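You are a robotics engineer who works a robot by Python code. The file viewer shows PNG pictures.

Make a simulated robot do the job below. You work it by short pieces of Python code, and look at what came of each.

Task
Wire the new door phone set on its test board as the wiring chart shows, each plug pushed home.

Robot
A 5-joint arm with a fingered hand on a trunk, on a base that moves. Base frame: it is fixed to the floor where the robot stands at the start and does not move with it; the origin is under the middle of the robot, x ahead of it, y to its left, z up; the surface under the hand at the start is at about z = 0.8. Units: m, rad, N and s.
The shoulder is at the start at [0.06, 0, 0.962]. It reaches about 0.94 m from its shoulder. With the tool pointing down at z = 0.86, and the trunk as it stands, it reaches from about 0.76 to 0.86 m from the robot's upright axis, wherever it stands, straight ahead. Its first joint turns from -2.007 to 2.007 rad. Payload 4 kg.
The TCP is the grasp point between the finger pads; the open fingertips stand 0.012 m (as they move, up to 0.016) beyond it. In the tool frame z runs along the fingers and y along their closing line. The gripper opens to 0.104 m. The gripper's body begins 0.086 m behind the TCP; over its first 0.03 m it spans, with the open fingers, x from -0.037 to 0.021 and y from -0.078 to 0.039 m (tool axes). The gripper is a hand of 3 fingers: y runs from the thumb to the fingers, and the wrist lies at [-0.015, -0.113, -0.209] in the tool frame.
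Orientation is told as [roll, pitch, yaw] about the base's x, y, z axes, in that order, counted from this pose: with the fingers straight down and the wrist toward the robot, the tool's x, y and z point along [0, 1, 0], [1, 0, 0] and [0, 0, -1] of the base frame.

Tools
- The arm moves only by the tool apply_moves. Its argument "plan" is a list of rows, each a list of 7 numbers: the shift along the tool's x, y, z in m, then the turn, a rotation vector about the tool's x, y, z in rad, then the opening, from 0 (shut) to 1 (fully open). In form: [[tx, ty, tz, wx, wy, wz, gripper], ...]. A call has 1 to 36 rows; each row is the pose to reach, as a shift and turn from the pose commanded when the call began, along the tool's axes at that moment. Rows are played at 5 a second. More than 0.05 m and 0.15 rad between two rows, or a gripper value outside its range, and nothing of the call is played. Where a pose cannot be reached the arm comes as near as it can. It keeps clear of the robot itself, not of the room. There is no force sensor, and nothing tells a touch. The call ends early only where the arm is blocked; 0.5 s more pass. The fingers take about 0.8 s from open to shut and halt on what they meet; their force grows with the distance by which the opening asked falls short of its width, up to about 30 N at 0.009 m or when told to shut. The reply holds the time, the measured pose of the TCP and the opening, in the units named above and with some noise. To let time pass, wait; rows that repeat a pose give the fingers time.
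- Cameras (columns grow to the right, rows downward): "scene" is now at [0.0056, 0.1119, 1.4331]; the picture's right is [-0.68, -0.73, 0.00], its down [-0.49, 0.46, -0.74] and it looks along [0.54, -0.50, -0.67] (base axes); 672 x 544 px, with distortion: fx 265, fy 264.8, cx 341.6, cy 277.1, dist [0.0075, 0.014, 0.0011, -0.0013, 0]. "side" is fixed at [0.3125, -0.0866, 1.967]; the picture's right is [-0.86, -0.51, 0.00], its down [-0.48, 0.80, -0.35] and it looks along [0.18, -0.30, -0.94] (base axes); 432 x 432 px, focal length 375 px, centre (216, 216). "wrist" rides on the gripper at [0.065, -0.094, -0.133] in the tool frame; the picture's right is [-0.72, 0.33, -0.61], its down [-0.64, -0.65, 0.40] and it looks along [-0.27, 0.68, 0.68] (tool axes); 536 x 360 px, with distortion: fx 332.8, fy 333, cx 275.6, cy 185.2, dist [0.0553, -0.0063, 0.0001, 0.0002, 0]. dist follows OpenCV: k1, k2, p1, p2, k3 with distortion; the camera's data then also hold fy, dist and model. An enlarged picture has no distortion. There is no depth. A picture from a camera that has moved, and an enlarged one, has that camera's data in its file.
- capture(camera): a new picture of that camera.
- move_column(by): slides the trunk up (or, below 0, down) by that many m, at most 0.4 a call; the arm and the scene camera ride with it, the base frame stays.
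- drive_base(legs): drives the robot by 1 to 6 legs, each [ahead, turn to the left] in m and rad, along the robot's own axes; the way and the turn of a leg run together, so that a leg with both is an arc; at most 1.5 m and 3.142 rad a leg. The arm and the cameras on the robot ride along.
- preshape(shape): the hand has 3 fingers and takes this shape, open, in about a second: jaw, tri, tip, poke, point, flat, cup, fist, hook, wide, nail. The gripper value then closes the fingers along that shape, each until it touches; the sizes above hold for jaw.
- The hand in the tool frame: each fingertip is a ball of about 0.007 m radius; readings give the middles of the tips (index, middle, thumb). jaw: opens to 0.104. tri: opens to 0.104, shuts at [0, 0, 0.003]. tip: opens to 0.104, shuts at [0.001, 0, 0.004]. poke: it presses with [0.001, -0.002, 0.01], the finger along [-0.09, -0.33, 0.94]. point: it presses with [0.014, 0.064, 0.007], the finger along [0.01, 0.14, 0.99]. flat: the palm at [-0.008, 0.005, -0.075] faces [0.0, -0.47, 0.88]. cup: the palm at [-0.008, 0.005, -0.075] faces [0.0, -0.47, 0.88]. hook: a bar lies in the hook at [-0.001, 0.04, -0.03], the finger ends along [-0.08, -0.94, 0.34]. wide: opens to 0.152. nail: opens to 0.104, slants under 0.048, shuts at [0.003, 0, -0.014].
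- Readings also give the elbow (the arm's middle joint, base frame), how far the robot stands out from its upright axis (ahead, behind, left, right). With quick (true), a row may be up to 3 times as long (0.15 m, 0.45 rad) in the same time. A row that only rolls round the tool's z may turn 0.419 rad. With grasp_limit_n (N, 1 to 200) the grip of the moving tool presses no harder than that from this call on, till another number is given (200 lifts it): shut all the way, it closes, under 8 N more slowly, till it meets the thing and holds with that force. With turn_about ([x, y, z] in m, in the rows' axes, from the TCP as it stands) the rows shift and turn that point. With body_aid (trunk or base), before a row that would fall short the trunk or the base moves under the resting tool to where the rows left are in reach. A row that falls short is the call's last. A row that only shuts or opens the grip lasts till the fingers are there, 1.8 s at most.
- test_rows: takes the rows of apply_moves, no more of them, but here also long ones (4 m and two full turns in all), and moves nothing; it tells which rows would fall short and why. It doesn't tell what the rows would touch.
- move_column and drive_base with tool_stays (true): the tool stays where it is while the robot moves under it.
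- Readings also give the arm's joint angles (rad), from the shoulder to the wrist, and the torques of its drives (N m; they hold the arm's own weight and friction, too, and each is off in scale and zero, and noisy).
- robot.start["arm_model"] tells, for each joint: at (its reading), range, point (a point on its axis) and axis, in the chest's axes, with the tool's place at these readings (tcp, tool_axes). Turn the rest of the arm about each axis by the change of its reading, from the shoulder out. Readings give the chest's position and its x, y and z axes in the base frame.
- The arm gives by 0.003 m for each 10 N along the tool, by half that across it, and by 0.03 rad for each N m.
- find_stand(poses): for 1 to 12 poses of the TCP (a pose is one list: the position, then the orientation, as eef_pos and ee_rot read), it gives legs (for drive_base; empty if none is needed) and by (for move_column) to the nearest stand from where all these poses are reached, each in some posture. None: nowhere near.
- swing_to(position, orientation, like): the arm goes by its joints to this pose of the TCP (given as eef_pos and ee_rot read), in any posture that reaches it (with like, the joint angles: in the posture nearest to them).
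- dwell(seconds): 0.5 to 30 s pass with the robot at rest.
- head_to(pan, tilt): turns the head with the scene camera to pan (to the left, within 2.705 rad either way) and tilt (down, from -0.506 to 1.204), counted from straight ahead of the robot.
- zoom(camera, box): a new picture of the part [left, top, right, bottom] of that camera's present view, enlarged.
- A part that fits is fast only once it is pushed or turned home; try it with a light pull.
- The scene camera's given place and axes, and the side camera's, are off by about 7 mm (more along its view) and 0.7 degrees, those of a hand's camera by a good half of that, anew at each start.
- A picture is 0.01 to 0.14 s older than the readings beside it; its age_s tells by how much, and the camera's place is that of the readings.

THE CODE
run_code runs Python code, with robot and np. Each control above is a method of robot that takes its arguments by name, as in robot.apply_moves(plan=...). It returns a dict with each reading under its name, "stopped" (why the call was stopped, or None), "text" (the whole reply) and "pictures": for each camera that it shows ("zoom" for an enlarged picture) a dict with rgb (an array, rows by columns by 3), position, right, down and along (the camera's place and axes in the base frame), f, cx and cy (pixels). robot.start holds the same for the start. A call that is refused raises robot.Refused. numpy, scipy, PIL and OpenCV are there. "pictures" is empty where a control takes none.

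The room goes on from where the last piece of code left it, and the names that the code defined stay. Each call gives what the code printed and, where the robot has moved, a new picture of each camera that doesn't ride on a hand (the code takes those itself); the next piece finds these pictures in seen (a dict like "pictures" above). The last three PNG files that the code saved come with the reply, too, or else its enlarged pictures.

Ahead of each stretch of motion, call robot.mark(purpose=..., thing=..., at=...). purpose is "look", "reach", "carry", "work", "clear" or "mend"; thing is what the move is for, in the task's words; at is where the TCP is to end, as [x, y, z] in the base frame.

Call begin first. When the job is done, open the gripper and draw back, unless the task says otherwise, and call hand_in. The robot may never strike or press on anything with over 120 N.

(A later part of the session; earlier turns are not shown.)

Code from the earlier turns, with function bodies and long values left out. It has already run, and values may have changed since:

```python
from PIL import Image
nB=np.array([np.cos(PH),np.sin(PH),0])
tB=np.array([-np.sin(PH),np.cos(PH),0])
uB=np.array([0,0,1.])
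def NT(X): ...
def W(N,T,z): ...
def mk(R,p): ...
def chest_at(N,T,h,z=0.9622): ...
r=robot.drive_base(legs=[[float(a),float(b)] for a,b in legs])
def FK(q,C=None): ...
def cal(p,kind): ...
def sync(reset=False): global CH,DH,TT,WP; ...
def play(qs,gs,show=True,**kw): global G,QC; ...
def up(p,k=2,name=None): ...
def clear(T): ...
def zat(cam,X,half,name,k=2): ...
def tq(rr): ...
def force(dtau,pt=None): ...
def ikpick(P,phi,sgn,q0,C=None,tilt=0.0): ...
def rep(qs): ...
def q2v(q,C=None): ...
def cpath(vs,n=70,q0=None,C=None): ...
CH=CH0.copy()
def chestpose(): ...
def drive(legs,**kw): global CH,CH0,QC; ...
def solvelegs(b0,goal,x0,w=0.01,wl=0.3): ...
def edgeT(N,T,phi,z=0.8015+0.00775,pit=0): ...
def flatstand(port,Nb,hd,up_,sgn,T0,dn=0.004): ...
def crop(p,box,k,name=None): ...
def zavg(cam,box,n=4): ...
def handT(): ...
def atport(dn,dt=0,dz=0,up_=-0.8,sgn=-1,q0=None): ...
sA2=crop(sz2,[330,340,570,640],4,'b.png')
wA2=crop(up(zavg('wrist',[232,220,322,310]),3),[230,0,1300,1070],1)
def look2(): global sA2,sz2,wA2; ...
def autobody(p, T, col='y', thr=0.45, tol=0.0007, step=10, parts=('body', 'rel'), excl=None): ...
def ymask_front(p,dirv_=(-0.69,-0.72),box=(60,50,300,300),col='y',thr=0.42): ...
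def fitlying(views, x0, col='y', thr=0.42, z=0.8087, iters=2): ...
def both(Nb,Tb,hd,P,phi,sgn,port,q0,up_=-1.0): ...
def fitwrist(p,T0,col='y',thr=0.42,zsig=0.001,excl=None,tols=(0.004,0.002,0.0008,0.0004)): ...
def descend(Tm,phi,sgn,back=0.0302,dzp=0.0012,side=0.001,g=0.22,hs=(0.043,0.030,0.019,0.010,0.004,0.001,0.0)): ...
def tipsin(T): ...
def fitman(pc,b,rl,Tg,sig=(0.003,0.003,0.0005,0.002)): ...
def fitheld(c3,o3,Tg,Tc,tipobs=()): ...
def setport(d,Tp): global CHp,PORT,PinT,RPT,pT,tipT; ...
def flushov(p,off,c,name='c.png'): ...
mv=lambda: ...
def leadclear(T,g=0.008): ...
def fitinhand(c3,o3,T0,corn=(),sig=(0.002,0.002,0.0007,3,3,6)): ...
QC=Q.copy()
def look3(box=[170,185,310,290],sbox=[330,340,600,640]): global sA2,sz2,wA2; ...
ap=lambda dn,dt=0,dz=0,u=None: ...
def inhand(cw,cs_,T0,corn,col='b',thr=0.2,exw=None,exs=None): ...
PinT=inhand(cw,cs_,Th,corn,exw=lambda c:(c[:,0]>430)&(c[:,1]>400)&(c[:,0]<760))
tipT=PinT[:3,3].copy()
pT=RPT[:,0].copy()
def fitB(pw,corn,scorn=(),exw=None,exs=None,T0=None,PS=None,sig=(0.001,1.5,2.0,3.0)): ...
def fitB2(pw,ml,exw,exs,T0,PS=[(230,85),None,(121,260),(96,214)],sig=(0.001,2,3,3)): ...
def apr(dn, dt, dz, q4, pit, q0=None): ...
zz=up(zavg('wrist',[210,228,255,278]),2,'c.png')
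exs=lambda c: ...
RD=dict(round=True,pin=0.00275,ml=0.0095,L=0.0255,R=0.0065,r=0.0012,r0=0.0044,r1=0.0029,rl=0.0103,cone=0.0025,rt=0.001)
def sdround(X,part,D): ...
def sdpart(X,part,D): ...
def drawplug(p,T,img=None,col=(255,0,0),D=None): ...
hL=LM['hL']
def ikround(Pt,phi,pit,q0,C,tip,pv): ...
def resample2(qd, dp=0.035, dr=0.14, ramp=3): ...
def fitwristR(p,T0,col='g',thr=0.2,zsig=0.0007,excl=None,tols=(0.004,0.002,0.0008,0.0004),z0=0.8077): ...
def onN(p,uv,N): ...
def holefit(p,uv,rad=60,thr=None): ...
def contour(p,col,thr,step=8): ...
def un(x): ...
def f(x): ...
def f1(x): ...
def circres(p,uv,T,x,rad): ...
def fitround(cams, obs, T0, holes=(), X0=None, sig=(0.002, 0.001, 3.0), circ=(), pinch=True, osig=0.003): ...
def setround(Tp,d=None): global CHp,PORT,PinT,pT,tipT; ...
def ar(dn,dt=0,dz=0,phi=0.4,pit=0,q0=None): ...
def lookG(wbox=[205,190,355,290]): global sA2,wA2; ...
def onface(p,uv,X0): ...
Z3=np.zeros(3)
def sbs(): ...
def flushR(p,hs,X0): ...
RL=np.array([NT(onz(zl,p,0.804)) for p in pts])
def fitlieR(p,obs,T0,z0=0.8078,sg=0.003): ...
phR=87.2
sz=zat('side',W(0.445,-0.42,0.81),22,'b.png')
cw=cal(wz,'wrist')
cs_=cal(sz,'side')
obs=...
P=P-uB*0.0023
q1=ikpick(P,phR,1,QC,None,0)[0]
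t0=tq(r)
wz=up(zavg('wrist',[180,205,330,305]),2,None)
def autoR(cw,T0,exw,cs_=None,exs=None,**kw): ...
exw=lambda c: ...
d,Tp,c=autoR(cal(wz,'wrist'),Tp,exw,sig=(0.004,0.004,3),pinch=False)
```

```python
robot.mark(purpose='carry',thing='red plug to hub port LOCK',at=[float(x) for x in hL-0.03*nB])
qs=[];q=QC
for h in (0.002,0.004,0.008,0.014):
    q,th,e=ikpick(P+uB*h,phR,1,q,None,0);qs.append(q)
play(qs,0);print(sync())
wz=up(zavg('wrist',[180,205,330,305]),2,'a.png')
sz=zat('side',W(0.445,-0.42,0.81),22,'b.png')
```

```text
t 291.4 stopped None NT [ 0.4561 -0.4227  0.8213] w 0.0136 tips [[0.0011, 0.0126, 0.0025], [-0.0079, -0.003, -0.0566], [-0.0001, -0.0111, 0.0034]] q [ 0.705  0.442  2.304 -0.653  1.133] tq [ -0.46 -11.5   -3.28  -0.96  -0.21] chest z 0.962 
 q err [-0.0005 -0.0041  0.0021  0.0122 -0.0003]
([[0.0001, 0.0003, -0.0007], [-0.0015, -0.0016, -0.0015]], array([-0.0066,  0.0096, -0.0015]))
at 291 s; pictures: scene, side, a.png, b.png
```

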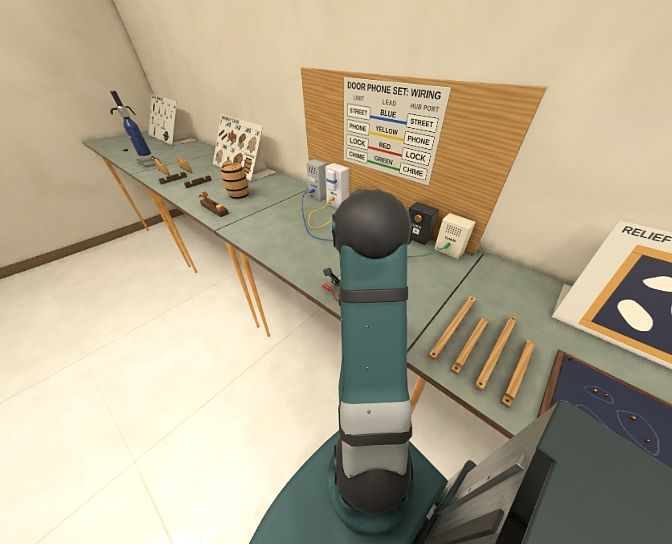

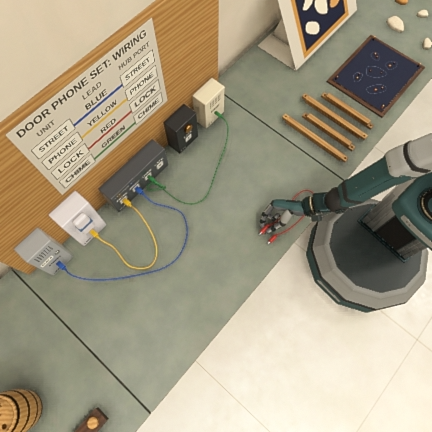

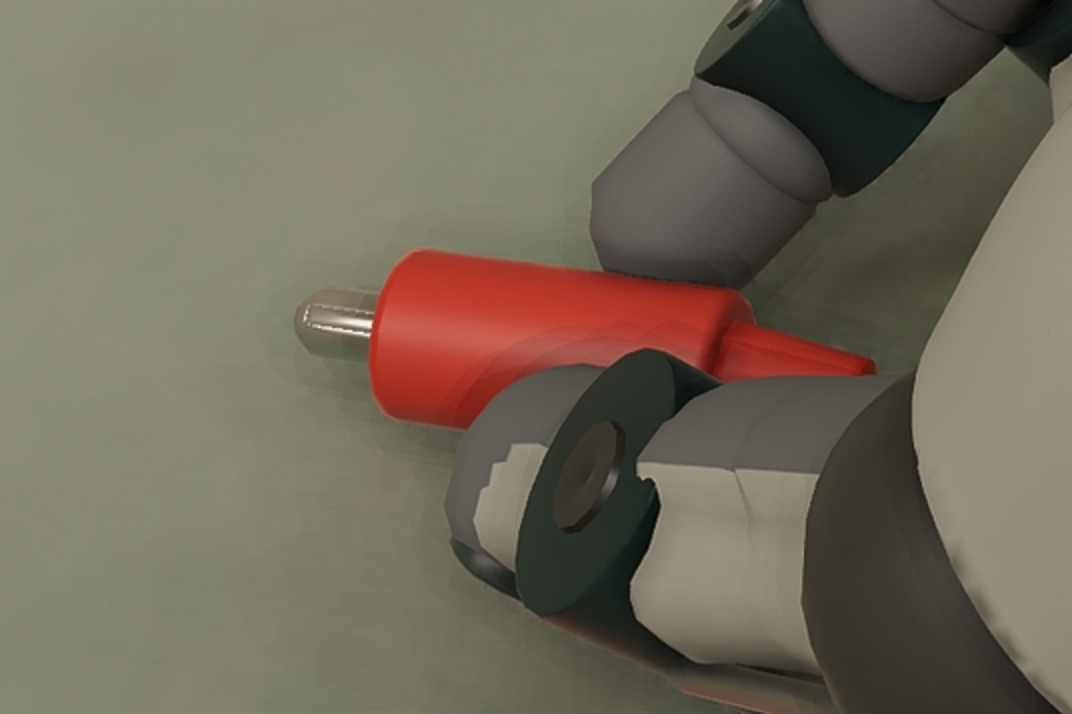

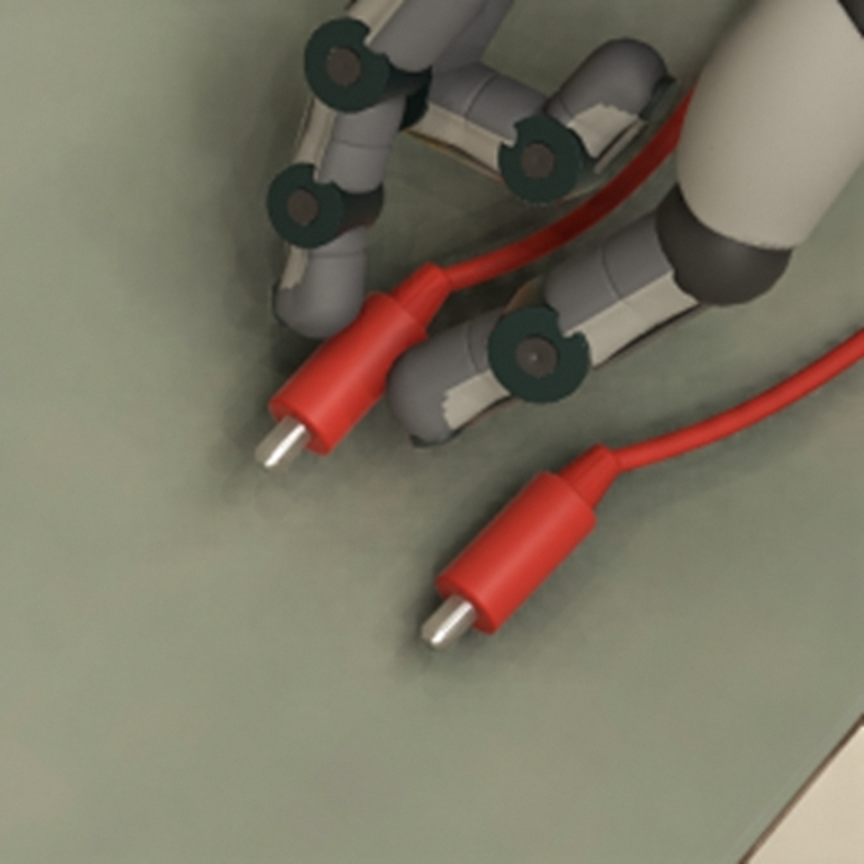

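```python
exw=lambda c:(c[:,0]>460)&(c[:,1]>345)&((c[:,0]<750)|(c[:,1]>372))
ob=[(0,'body',[(369,360),(372,390),(382,411),(400,420),(460,429),(375,312),(387,278),(405,256),(425,249),(500,258),(600,271),(732,288),(746,298),(753,322)],1.5e-4),(0,'rel',[(780,332),(820,344),(864,355),(875,366)],1.5e-4),(0,'pin',[(294,322),(301,301),(325,288),(374,293),(301,343),(318,356),(366,362)],1.5e-4)]
d,Tp,c=fitround([(cal(wz,'wrist'),0)],ob,mk(np.eye(3),0.0115*uB)@Tp,sig=(0.004,0.004,3))
setround(Tp);print(tipT.round(4),pT.round(3))
Ch=chest_at(0.08,-0.635,90)
qi,e=ikround(hL+0.009*nB,0.4,0,np.array([1.31,0.91,1.13,0.43,2.5]),Ch,tipT,pT);print(qi.round(2),e,clear(FK(qi,Ch)))
qc,e=ikround(hL-0.085*nB+0.04*uB,0.4,0,qi,Ch,tipT,pT);print(qc.round(2),e,NT(FK(qc)[:3,3]))
b0=chestpose();L,path=solvelegs(b0,np.array([0.084,-0.635,np.radians(90)]),[[0.255,0.1]])
for b in path[::3]:
    T=FK(qc,chest_at(b[0],b[1],np.degrees(b[2])));tl=NT((T@np.r_[tipT-0.045*pT,1])[:3]);print(NT(T[:3,3]).round(3),clear(T),np.linalg.norm(tl-RL[-1]).round(3))
v0=q2v(QC);ve=q2v(qc);v1=v0.copy();v1[:3]+=0.03*uB+0.012*nB-0.004*tB
v2=v0*0.6+ve*0.4;v2[2]=0.885
qs=resample2(cpath([v1,v2,ve],120),0.028,0.11);rep(qs);print([round(np.degrees(np.arctan2(*NT(FK(q)[:3,:3]@pT)[1::-1]))) for q in qs],[round(np.degrees(np.arcsin((FK(q)[:3,:3]@pT)[2]))) for q in qs])
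```

```text
rms 0.71 max 1.4 20 shift [-1.8  1.4 -0.7] [-0.2 -2.1] cam off [] tip [ 0.4579 -0.3912  0.8185] phi,pitch(up+) [87.9 -1. ] +- [0.4 0.6]
tip in plug frame mm (along, up, across) [-26.9   2.4  13.1]
tip in plug frame mm (along, up, across) [-26.6   1.1 -10.6]
[ 0.0153 -0.0008  0.0252] [ 0.599 -0.013  0.801]
[1.29 0.87 1.23 0.32 2.61] 3.2032154706485017e-11 (np.float64(0.0206), 6, np.float64(0.0074), 1)
[1.25 0.56 1.66 0.19 2.66] 1.3877787807814457e-13 [ 0.7656 -0.6809  0.8916]
legs [[0.256, 0.11]] end [ 0.088 -0.635  1.575] N range 0.077 0.088 legclear 0.028 head [84.4 90.3]
[ 0.766 -0.658  0.893] (np.float64(0.0597), 6, np.float64(0.0828), 1) 0.405
[ 0.766 -0.592  0.893] (np.float64(0.0597), 6, np.float64(0.0833), 1) 0.374
[ 0.764 -0.526  0.893] (np.float64(0.0597), 6, np.float64(0.0728), 1) 0.35
[ 0.76  -0.46   0.893] (np.float64(0.0597), 6, np.float64(0.0769), 0) 0.337
[ 0.756 -0.394  0.893] (np.float64(0.0597), 6, np.float64(0.0908), 1) 0.335
22 rows; min table 0.0181 min board 0.0833
[[0.46, -0.422, 0.83], [0.502, -0.449, 0.871], [0.54, -0.487, 0.882], [0.579, -0.525, 0.886], [0.627, -0.566, 0.889], [0.677, -0.609, 0.89], [0.729, -0.652, 0.891], [0.766, -0.681, 0.892], [0.766, -0.681, 0.892]]
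[88, 87, 84, 80, 75, 71, 66, 61, 56, 51, 46, 41, 36, 30, 25, 20, 15, 9, 4, -1, -4, -6] [-1, -1, 0, 2, 3, 5, 6, 8, 9, 9, 10, 10, 10, 9, 9, 8, 7, 5, 4, 2, 1, 0]
at 291 s; pictures: a.png
```

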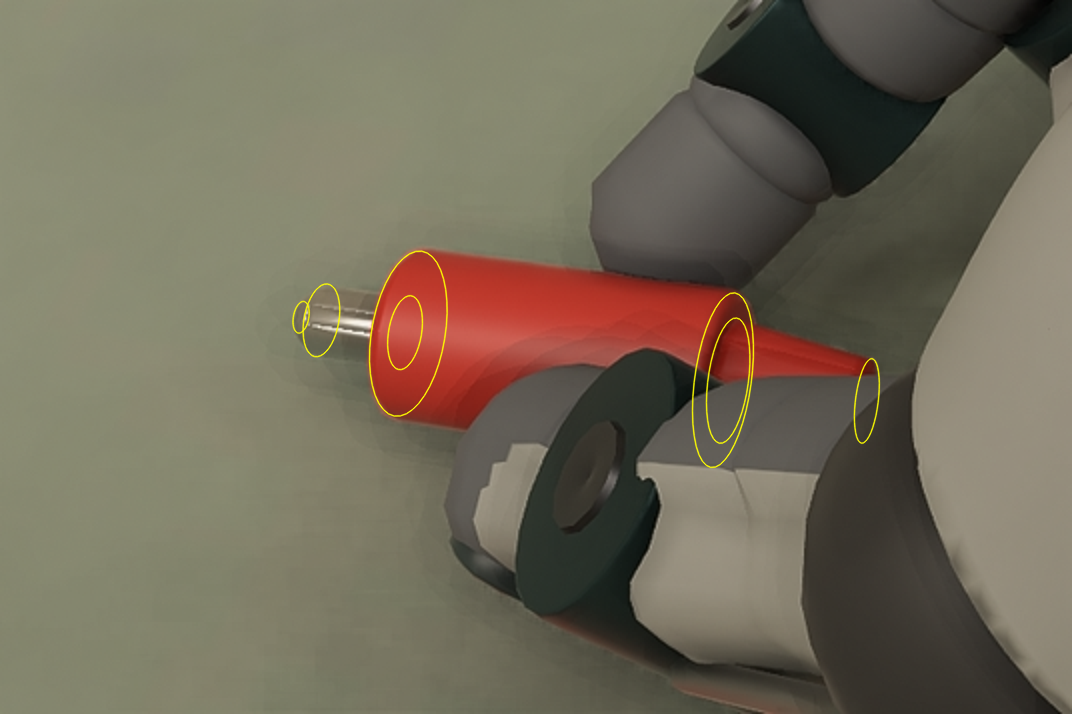

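```python
play(qs,0);print(sync())
wz=up(zavg('wrist',[180,205,330,305]),2,None);Image.fromarray(drawplug(cal(wz,'wrist'),handT()@PinT)).save('a.png')
zl=cal(zat('side',W(0.58,-0.55,0.81),75,'b.png'),'side')
```

```text
t 296.2 stopped None NT [ 0.7655 -0.68    0.8906] w 0.0113 tips [[0.0017, 0.0118, 0.0041], [-0.0081, -0.0028, -0.0543], [0.0011, -0.0107, 0.003]] q [1.253 0.564 1.663 0.194 2.663] tq [ -0.33 -16.29  -5.64  -0.79  -0.33] chest z 0.962 
 q err [ 0.0007  0.0029 -0.0011  0.0034 -0.0019]
([[0.0017, 0.0015, -0.0012], [-0.0005, 0.0003, -0.0022]], array([-0.0011,  0.0032,  0.0021]))
at 296 s; pictures: scene, side, a.png, b.png
```

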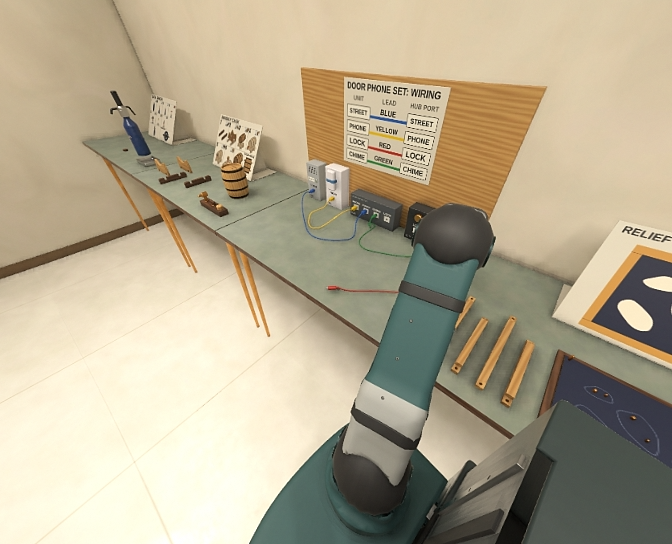

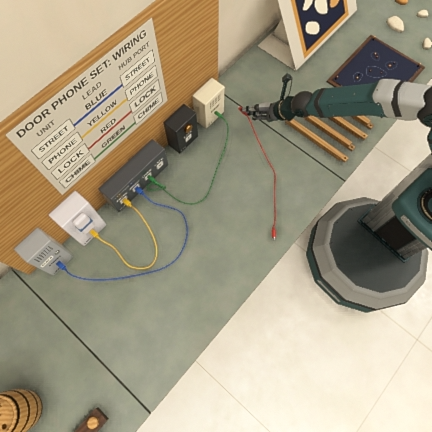

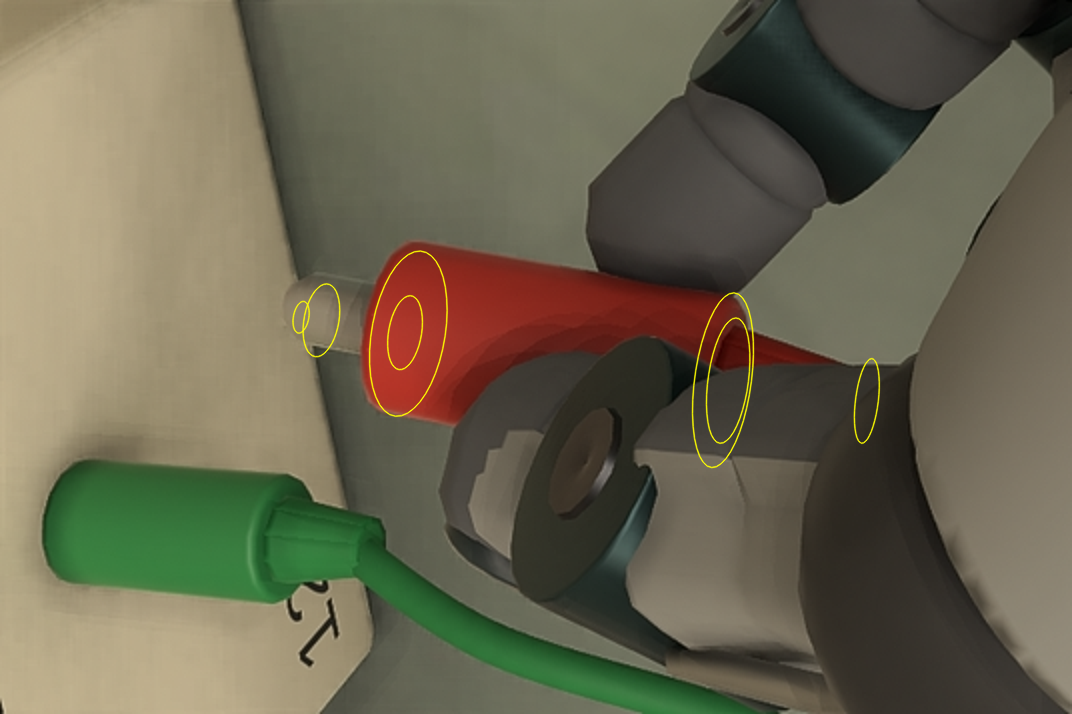

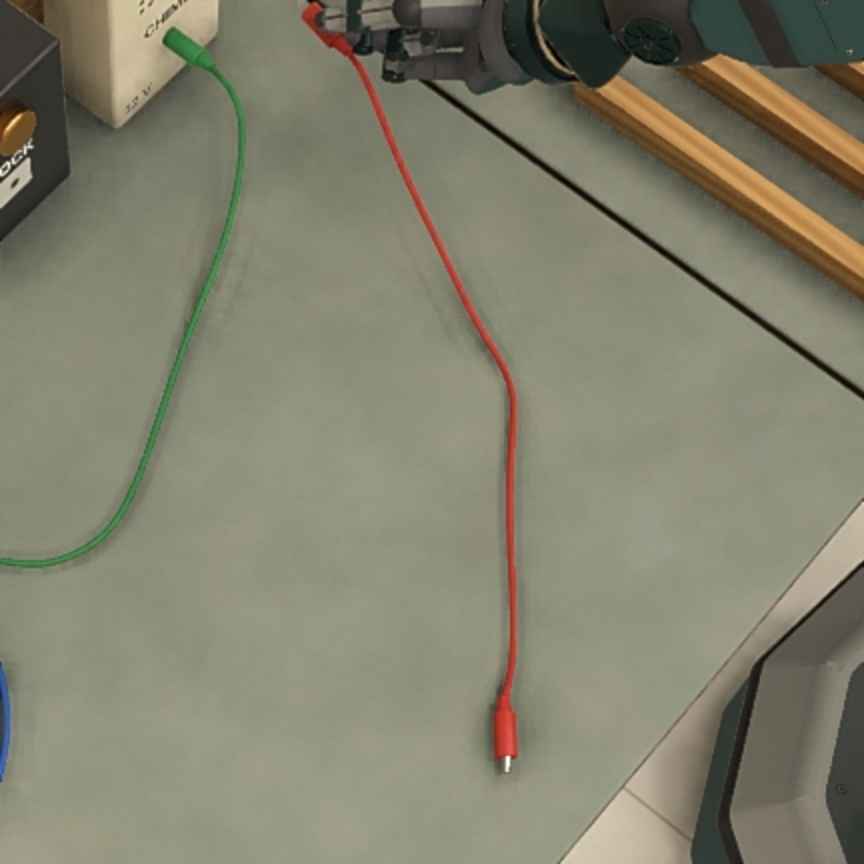

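```python
drive(L);sync();print(chestpose())
if r['stopped'] is None:
    Pp=hL.copy();PORT=hL.copy();CHp=CH.copy()
    qs=resample2(cpath([q2v(ar(-0.042,0,0.012,1.0,-1)),q2v(ar(-0.018,0,0.001,1.4,-1))]),0.022,0.1);rep(qs)
    play(qs,0);print(sync());TQ0=tq(r)
    def lookR(wbox=[160,195,320,302],sbox=[330,330,560,560]):
        global wA2,sA2
        wA2=up(zavg('wrist',wbox),2,'a.png');sA2=crop(zat('side',Pp-0.016*nB,36,None),sbox,4,'b.png')
    lookR()
```

```text
t 298.4 stopped None NT [ 0.7517 -0.3496  0.8906] w 0.0114 tips [[0.0017, 0.0118, 0.0041], [-0.0081, -0.0028, -0.0543], [0.0011, -0.0107, 0.003]] q [1.253 0.562 1.663 0.192 2.662] tq [  0.1  -15.98  -5.77  -0.69  -0.29] chest z 0.9617 base [ 0.0914 -0.6369] 90.3 q-QC [ 0.0007  0.0009 -0.0011  0.0014 -0.0029]
([[0.0005, 0.0011, -0.0003], [-0.0002, -0.0012, -0.0016]], array([-0.0006,  0.0021,  0.0018]))
[ 0.0884 -0.6349  1.5773]
6 rows; min table 0.023 min board 0.0343
[[0.756, -0.349, 0.887], [0.796, -0.354, 0.862], [0.812, -0.353, 0.855]]
t 300.0 stopped None NT [ 0.8121 -0.3534  0.855 ] w 0.0113 tips [[0.0017, 0.0118, 0.0041], [-0.0081, -0.0028, -0.0543], [0.0011, -0.0107, 0.003]] q [1.286 0.768 1.403 0.276 2.606] tq [ -0.21 -18.63  -5.91  -0.7   -0.2 ] chest z 0.9617 
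 q err [-0.001   0.0005  0.0037 -0.0029  0.0019]
([[0.0005, 0.0011, -0.0003], [0.0001, 0.0, -0.0005]], array([ 0.0034, -0.0015, -0.0019]))
at 300 s; pictures: scene, side, a.png, b.png
```

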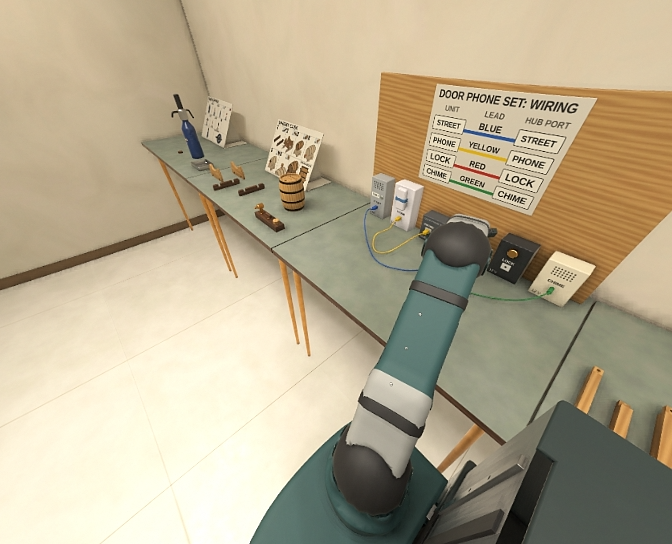

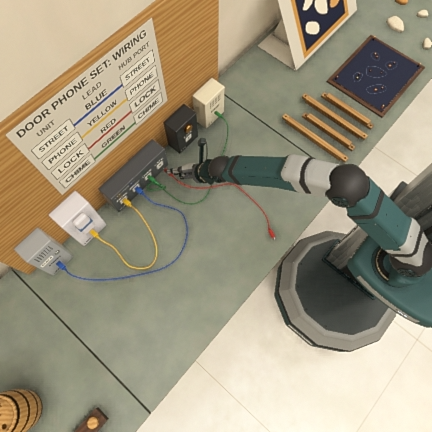

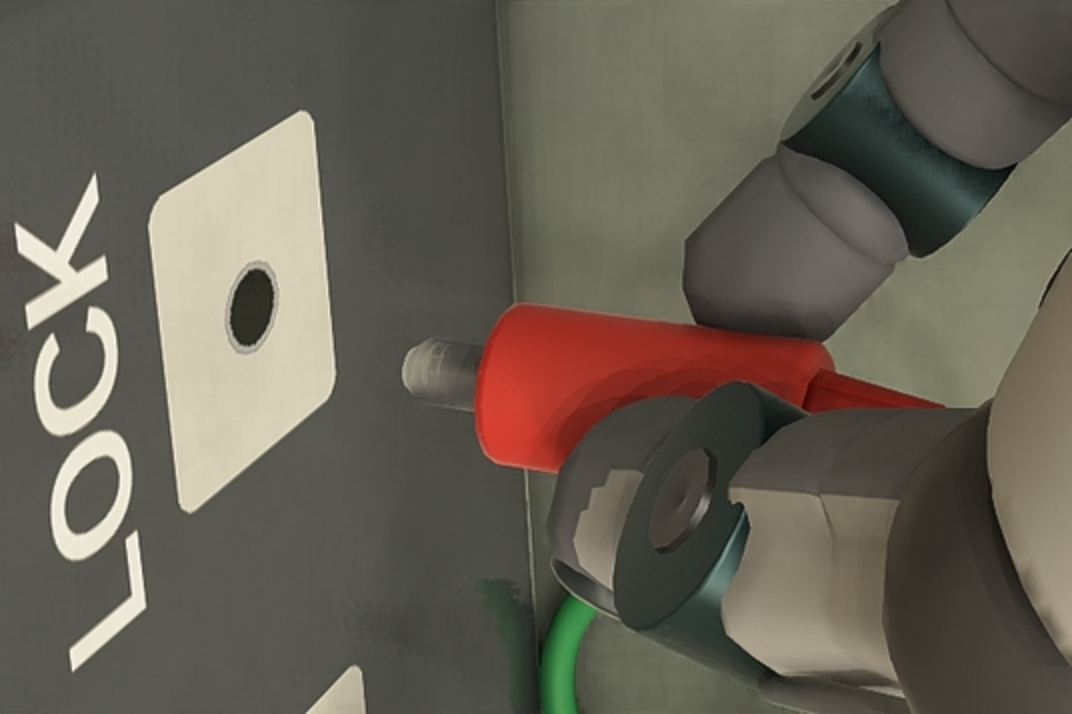

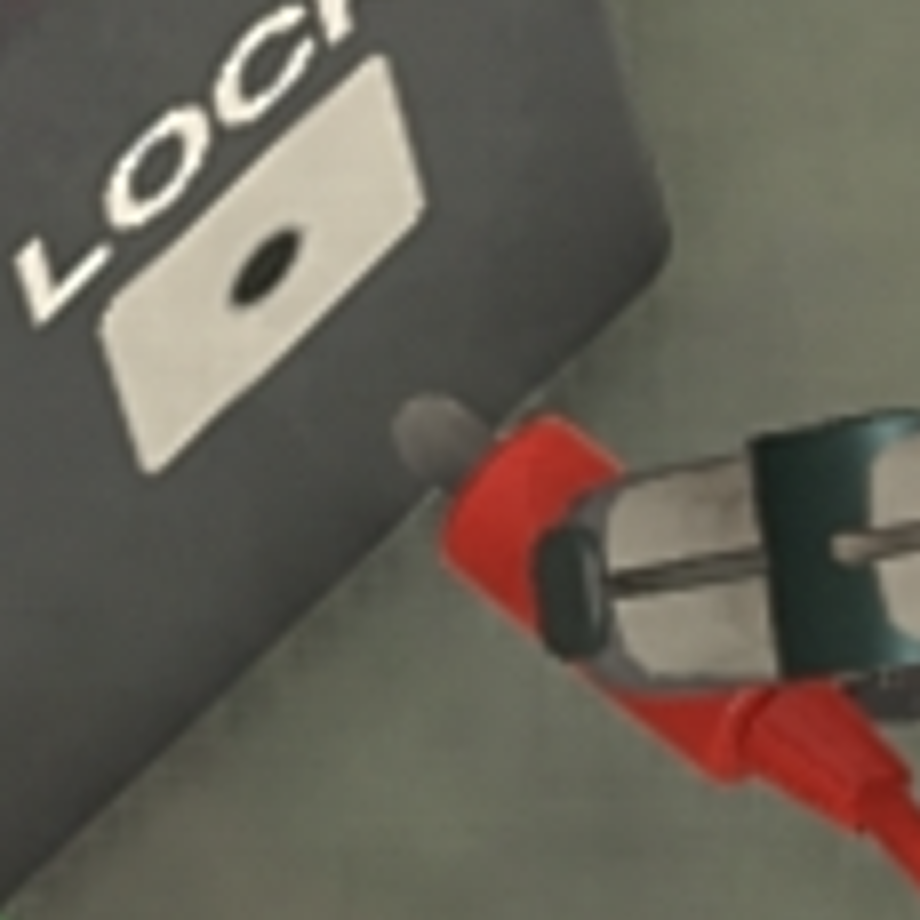

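```python
cw=cal(wA2,'wrist');cs_=cal(sA2,'side')
hw,axw=holefit(wA2,(252,307),60);hs,axs=holefit(sA2,(266,268),60);print(hw,axw,hs,axs)
obw=[(0,'body',[(475,410),(479,441),(488,459),(505,466),(555,471),(480,368),(490,335),(506,310),(522,303),(600,312),(690,323),(815,340),(828,349),(835,372)],1.5e-4),(0,'rel',[(860,381),(900,393),(938,405)],1.5e-4),(0,'pin',[(402,372),(409,351),(432,338),(478,344),(409,392),(425,405),(472,411)],1.5e-4)]
obs_=[(1,'body',[(442,545),(455,505),(495,450),(545,415),(575,428),(620,468),(470,583),(530,630),(620,707),(715,778),(738,781)],3e-4),(1,'rel',[(790,790),(850,832),(906,775),(870,720)],3e-4),(1,'pin',[(392,425),(402,403),(430,394),(460,403),(485,425),(403,460),(440,488)],3e-4)]
holes=[(0,hw,1e-4,Z3),(1,hs,1.5e-4,Z3)]
d,Tp,c=fitround([(cw,0),(cs_,1)],obw+obs_,handT()@PinT,holes,Pp,sig=(0.002,0.0015,4))
```

```text
[252.0223 307.5304] (40.591644287109375, 77.79210662841797) [265.8432 268.4715] (34.58428192138672, 89.73358917236328)
rms 0.63 max 1.8 4 shift [ 0.2  0.1 -0.5] [0.5 0.6] cam off [ 1.7 -0.1] tip [ 0.8417 -0.3488  0.8547] phi,pitch(up+) [0.5 0.1] +- [0.3 0.3]
port [ 0.858  -0.3508  0.8524] port-tip mm [16.27 -2.11 -2.3 ] +- [0.18 0.13 0.26]
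tip in plug frame mm (along, up, across) [-25.5   1.8  12.8]
tip in plug frame mm (along, up, across) [-26.2   2.2  -9.7]
at 300 s; pictures: a.png, b.png
```

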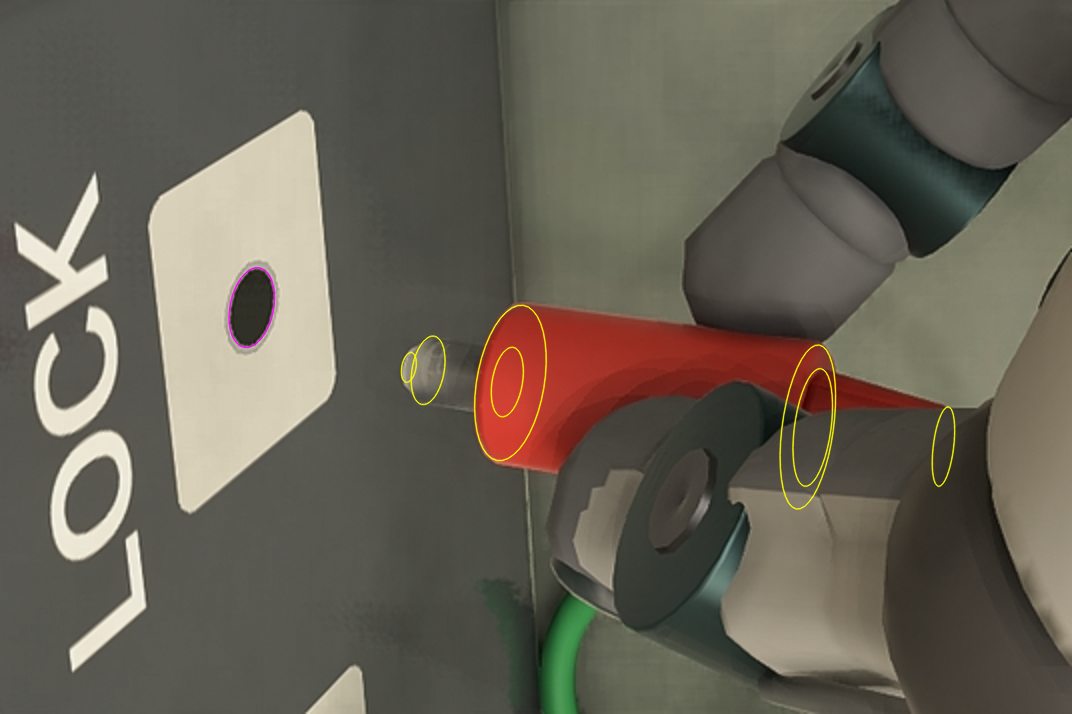

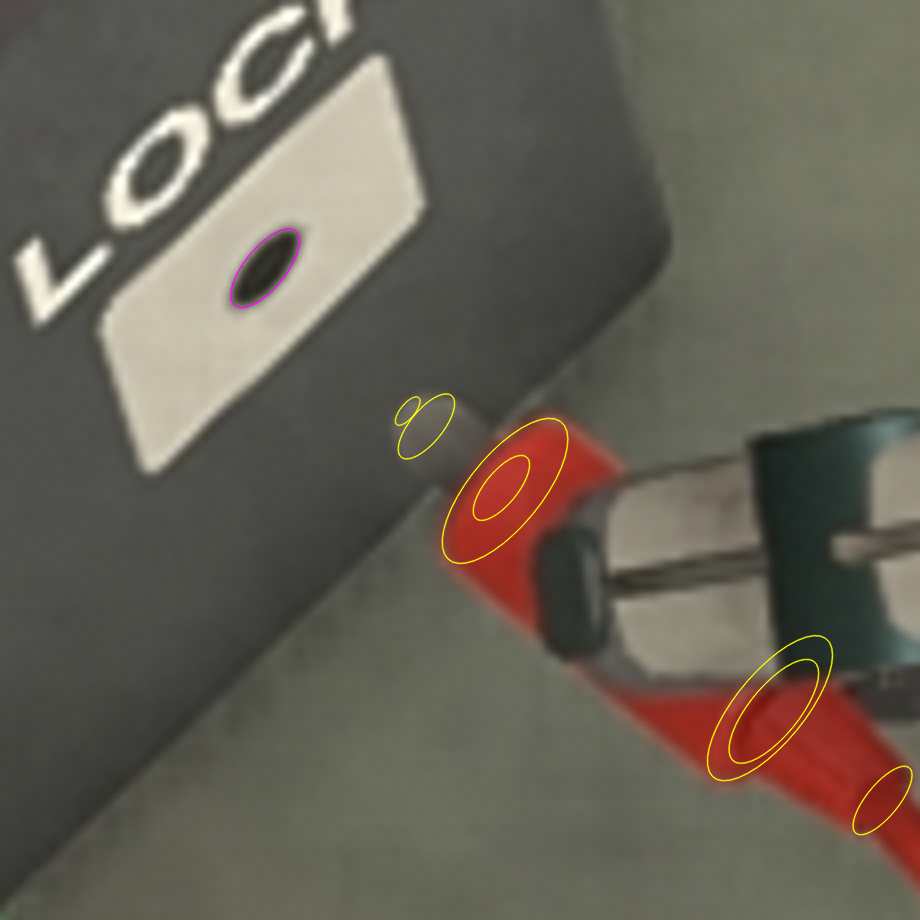

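```python
setround(Tp,d);Pc=c.copy()
qs=[ar(-0.011,0.0008,0.0009),ar(-0.006,0.0001,0.0001),ar(-0.002)]
play(qs,0);print(sync());TQ0=tq(r)
lookR()
```

```text
t 301.1 stopped None NT [ 0.8253 -0.3568  0.8523] w 0.0113 tips [[0.0017, 0.0118, 0.0041], [-0.0081, -0.0028, -0.0543], [0.0011, -0.0107, 0.003]] q [1.295 0.808 1.33  0.314 2.597] tq [ -0.02 -18.94  -5.66  -0.73  -0.35] chest z 0.9617 
 q err [-0.0002 -0.0007  0.001   0.0036  0.001 ]
([[0.0001, -0.0, -0.001], [-0.0012, -0.0012, -0.0009]], array([ 0.0008,  0.0045, -0.0019]))
at 301 s; pictures: scene, side, a.png, b.png
```

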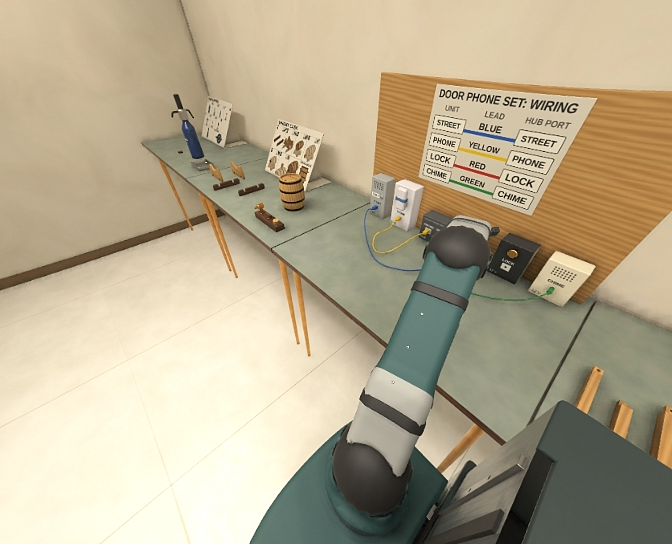

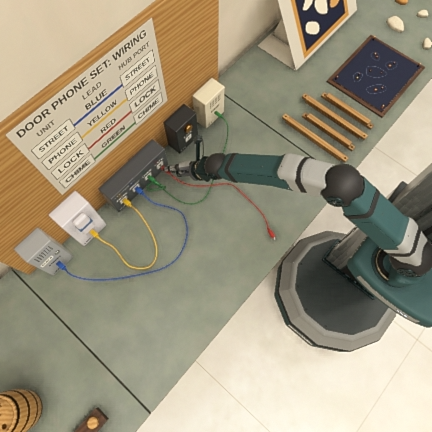

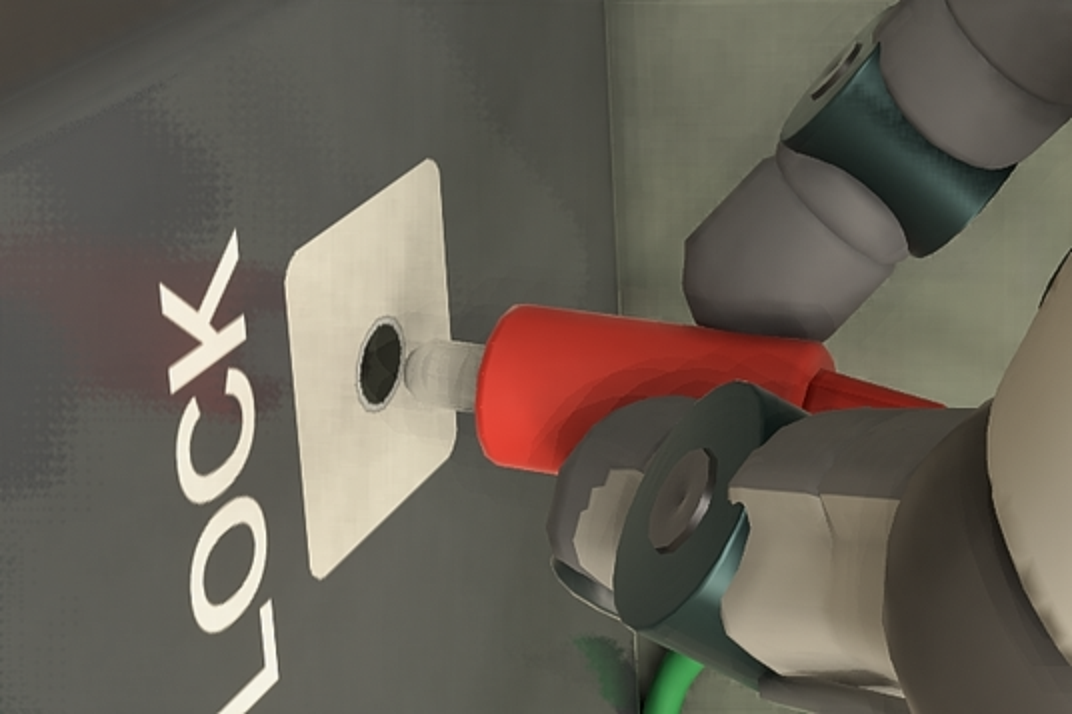

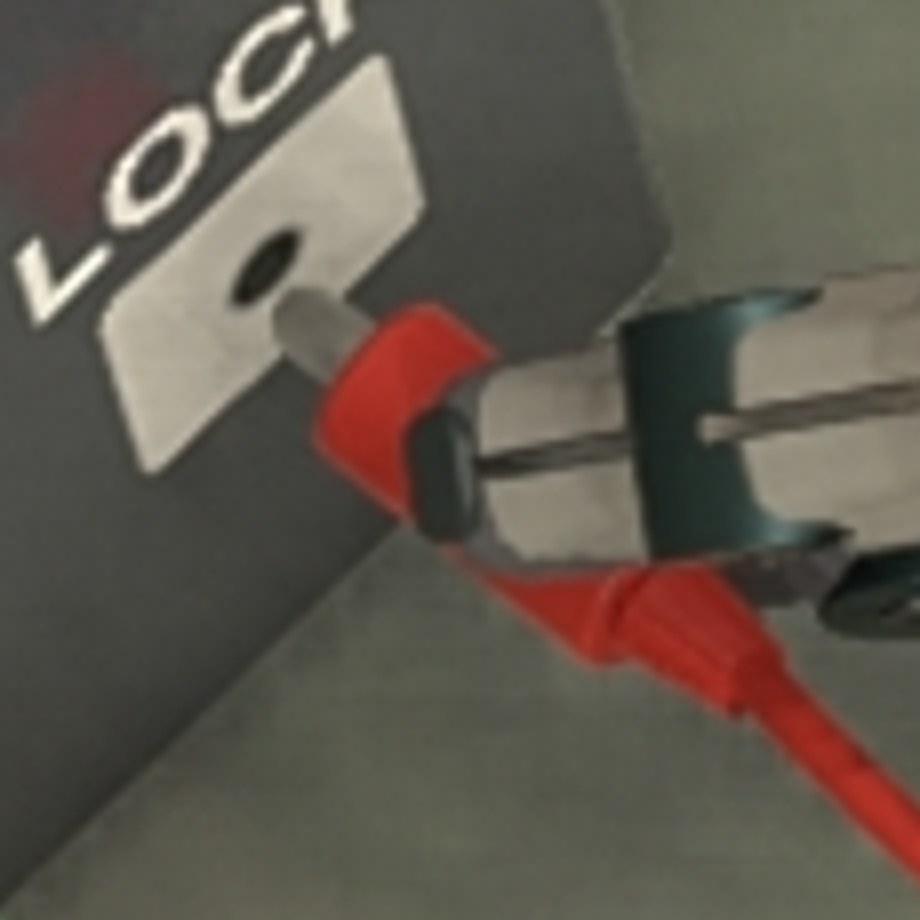

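```python
cw=cal(wA2,'wrist');cs_=cal(sA2,'side');hw,axw=holefit(wA2,(380,364),60)
obw2=[(i,p_,np.array(u)+[0.5,1.2],sg) for i,p_,u,sg in obw]
obs_=[(1,'body',[(315,430),(329,390),(370,337),(422,303),(452,315),(497,353),(345,468),(400,512),(500,595),(590,660),(612,663)],3e-4),(1,'rel',[(668,674),(727,714),(783,658),(745,600)],3e-4),(1,'pin',[(270,318),(280,295),(305,286),(338,296),(368,320),(282,352),(318,380)],3e-4)]
d,Tp,c=fitround([(cw,0),(cs_,1)],obw2+obs_,handT()@PinT,[(0,hw,1e-4,Z3),(1,hs,1.5e-4,Z3)],Pc,sig=(0.0005,0.0005,1))
if np.abs(d[1:]).max()<0.0012:
    setround(Tp,d);Pc=c.copy()
    robot.mark(purpose='work',thing='red plug into hub port LOCK',at=[float(x) for x in FK(ar(0.009))[:3,3]])
    play([ar(x) for x in (-0.0012,0.0005,0.0023,0.0041,0.0058)],0,grasp_limit_n=10);print(sync(),NT(force(tq(r)-TQ0)))
    lookR()
```

```text
rms 0.63 max 1.8 4 shift [-0.1  0.  -0.1] [-0.3 -0.5] cam off [ 2.8 -1.2] tip [ 0.8558 -0.3518  0.8514] phi,pitch(up+) [ 0.8 -0.8] +- [0.3 0.3]
port [ 0.8579 -0.3524  0.8525] port-tip mm [ 2.11 -0.63  1.07] +- [0.17 0.13 0.27]
tip in plug frame mm (along, up, across) [-25.4   1.8  12.9]
tip in plug frame mm (along, up, across) [-26.2   2.2  -9.6]
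t 302.5 stopped None NT [ 0.8327 -0.357   0.8527] w 0.0099 tips [[0.0014, 0.0102, 0.0021], [-0.0103, -0.003, -0.0587], [0.0008, -0.0095, 0.0016]] q [1.299 0.824 1.311 0.3   2.595] tq [ -0.2  -18.87  -7.97  -1.31  -0.23] chest z 0.9617 
 q err [ 0.0007 -0.0027  0.0085 -0.0034 -0.0051]
([[-0.0015, 0.0014, 0.0005], [-0.0017, -0.001, -0.0011]], array([-0.0025,  0.0005,  0.003 ])) [-5.4742 -3.0347  0.512 ]
at 302 s; pictures: scene, side, a.png, b.png
```

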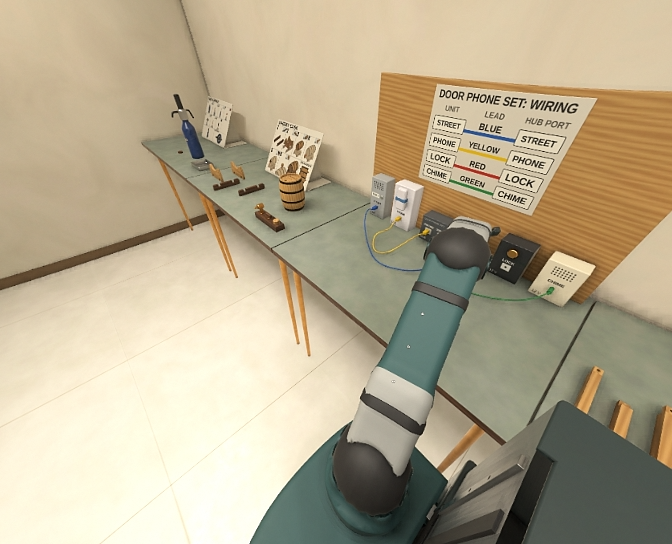

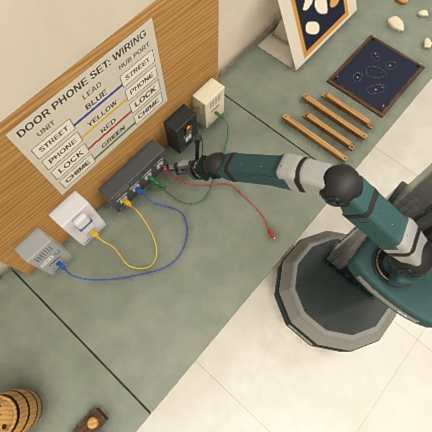

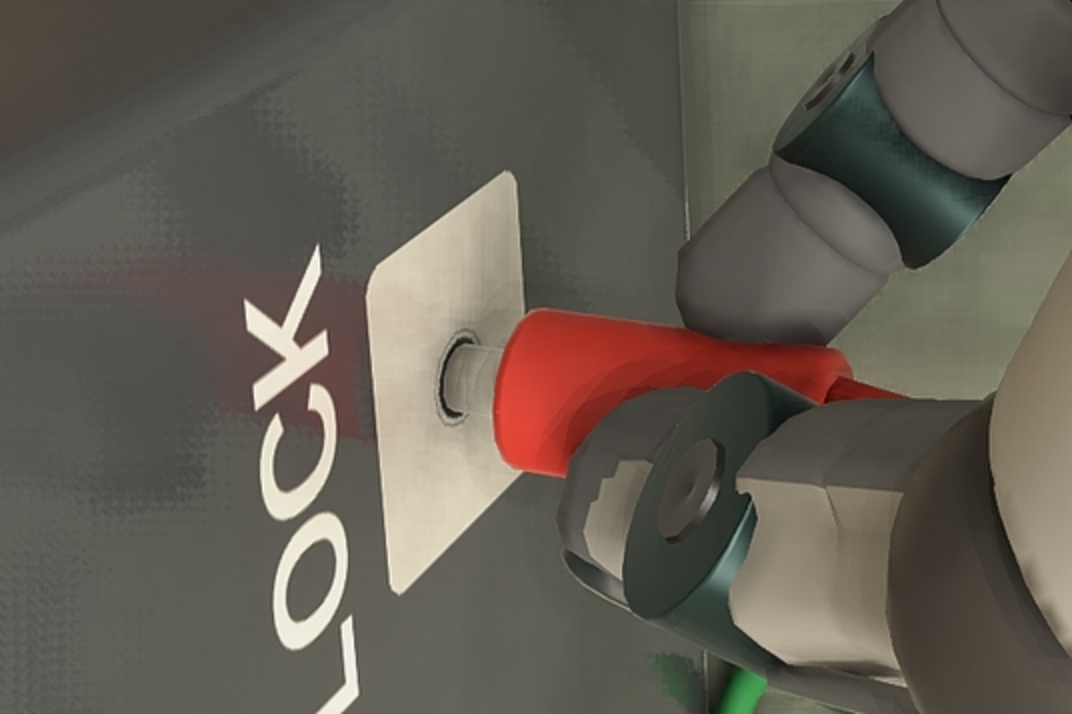

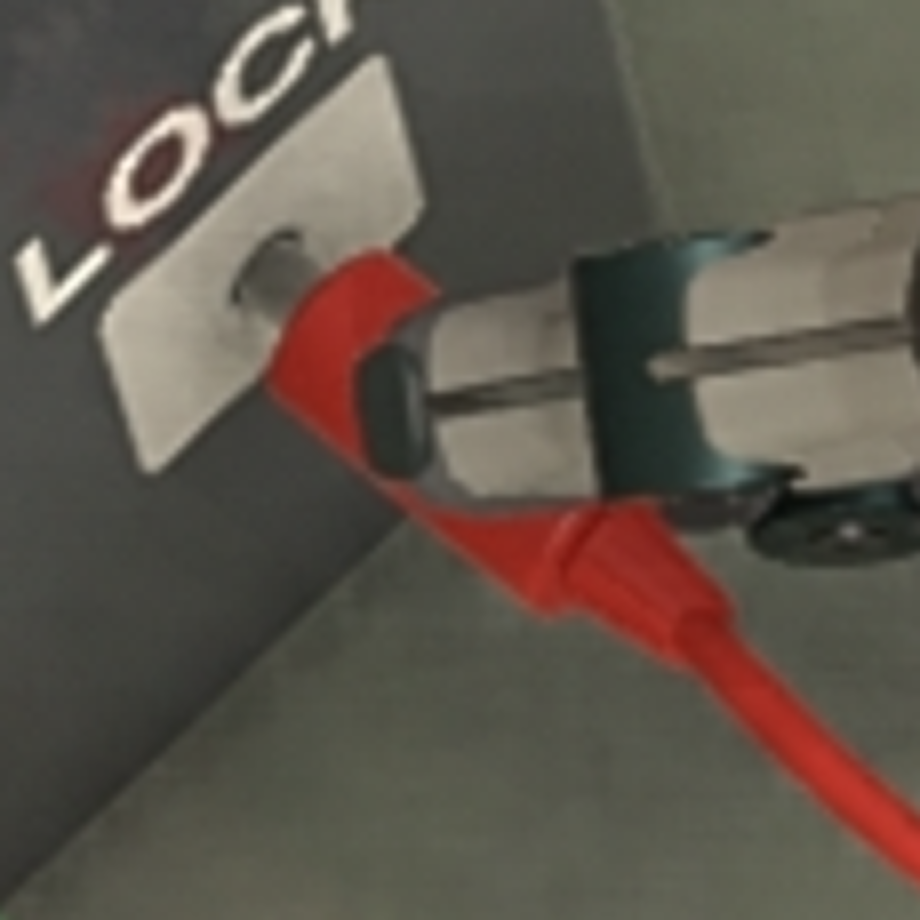

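```python
cw=cal(wA2,'wrist');cs_=cal(sA2,'side');hw=np.array([459,376.5])
obw=[(0,'body',[(495,415),(499,445),(508,463),(525,471),(565,477),(499,372),(510,338),(525,315),(541,308),(610,317),(680,327),(835,349),(846,358),(853,379)],1.5e-4),(0,'rel',[(880,388),(905,396)],1.5e-4),(0,'pin',[(470,344),(498,348),(465,414),(490,418)],1.5e-4)]
obs_=[(1,'body',[(268,380),(282,338),(322,283),(378,250),(405,262),(438,291),(298,416),(355,464),(450,538),(540,611),(565,613)],3e-4),(1,'rel',[(620,628),(680,666),(736,610),(698,552)],3e-4)]
d,Tp,c=fitround([(cw,0),(cs_,1)],obw+obs_,handT()@PinT,[(0,hw,1.5e-4,Z3),(1,hs,1.5e-4,Z3)],Pc,sig=(0.003,0.003,4),pinch=False)
zz=zavg('wrist',[230,215,300,265]);up(zz,2,'c.png');print(robot.capture(camera='side')['fingertips'],r['fingertips'])
```

```text
rms 0.44 max 1.4 7 shift [-1.  -1.2  0.6] [-0.2  0.1] cam off [ 1.3 -0.1] tip [ 0.8608 -0.3504  0.8529] phi,pitch(up+) [0.5 0.1] +- [0.4 0.5]
port [ 0.858  -0.3504  0.8528] port-tip mm [-2.72 -0.02 -0.08] +- [0.2  0.18 0.36]
tip in plug frame mm (along, up, across) [-26.    4.   10.7]
tip in plug frame mm (along, up, across) [-26.5   4.   -9.1]
Traceback (most recent call last):
  File "code256", line 5, in <module>
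    zz=zavg('wrist',[230,215,300,265]);up(zz,2,'c.png');print(robot.capture(camera='side')['fingertips'],r['fingertips'])
                                                              ~~~~~~~~~~~~~~~~~~~~~~~~~~~~^^^^^^^^^^^^^^
KeyError: 'fingertips'
at 302 s; pictures: a.png, b.png, c.png
```

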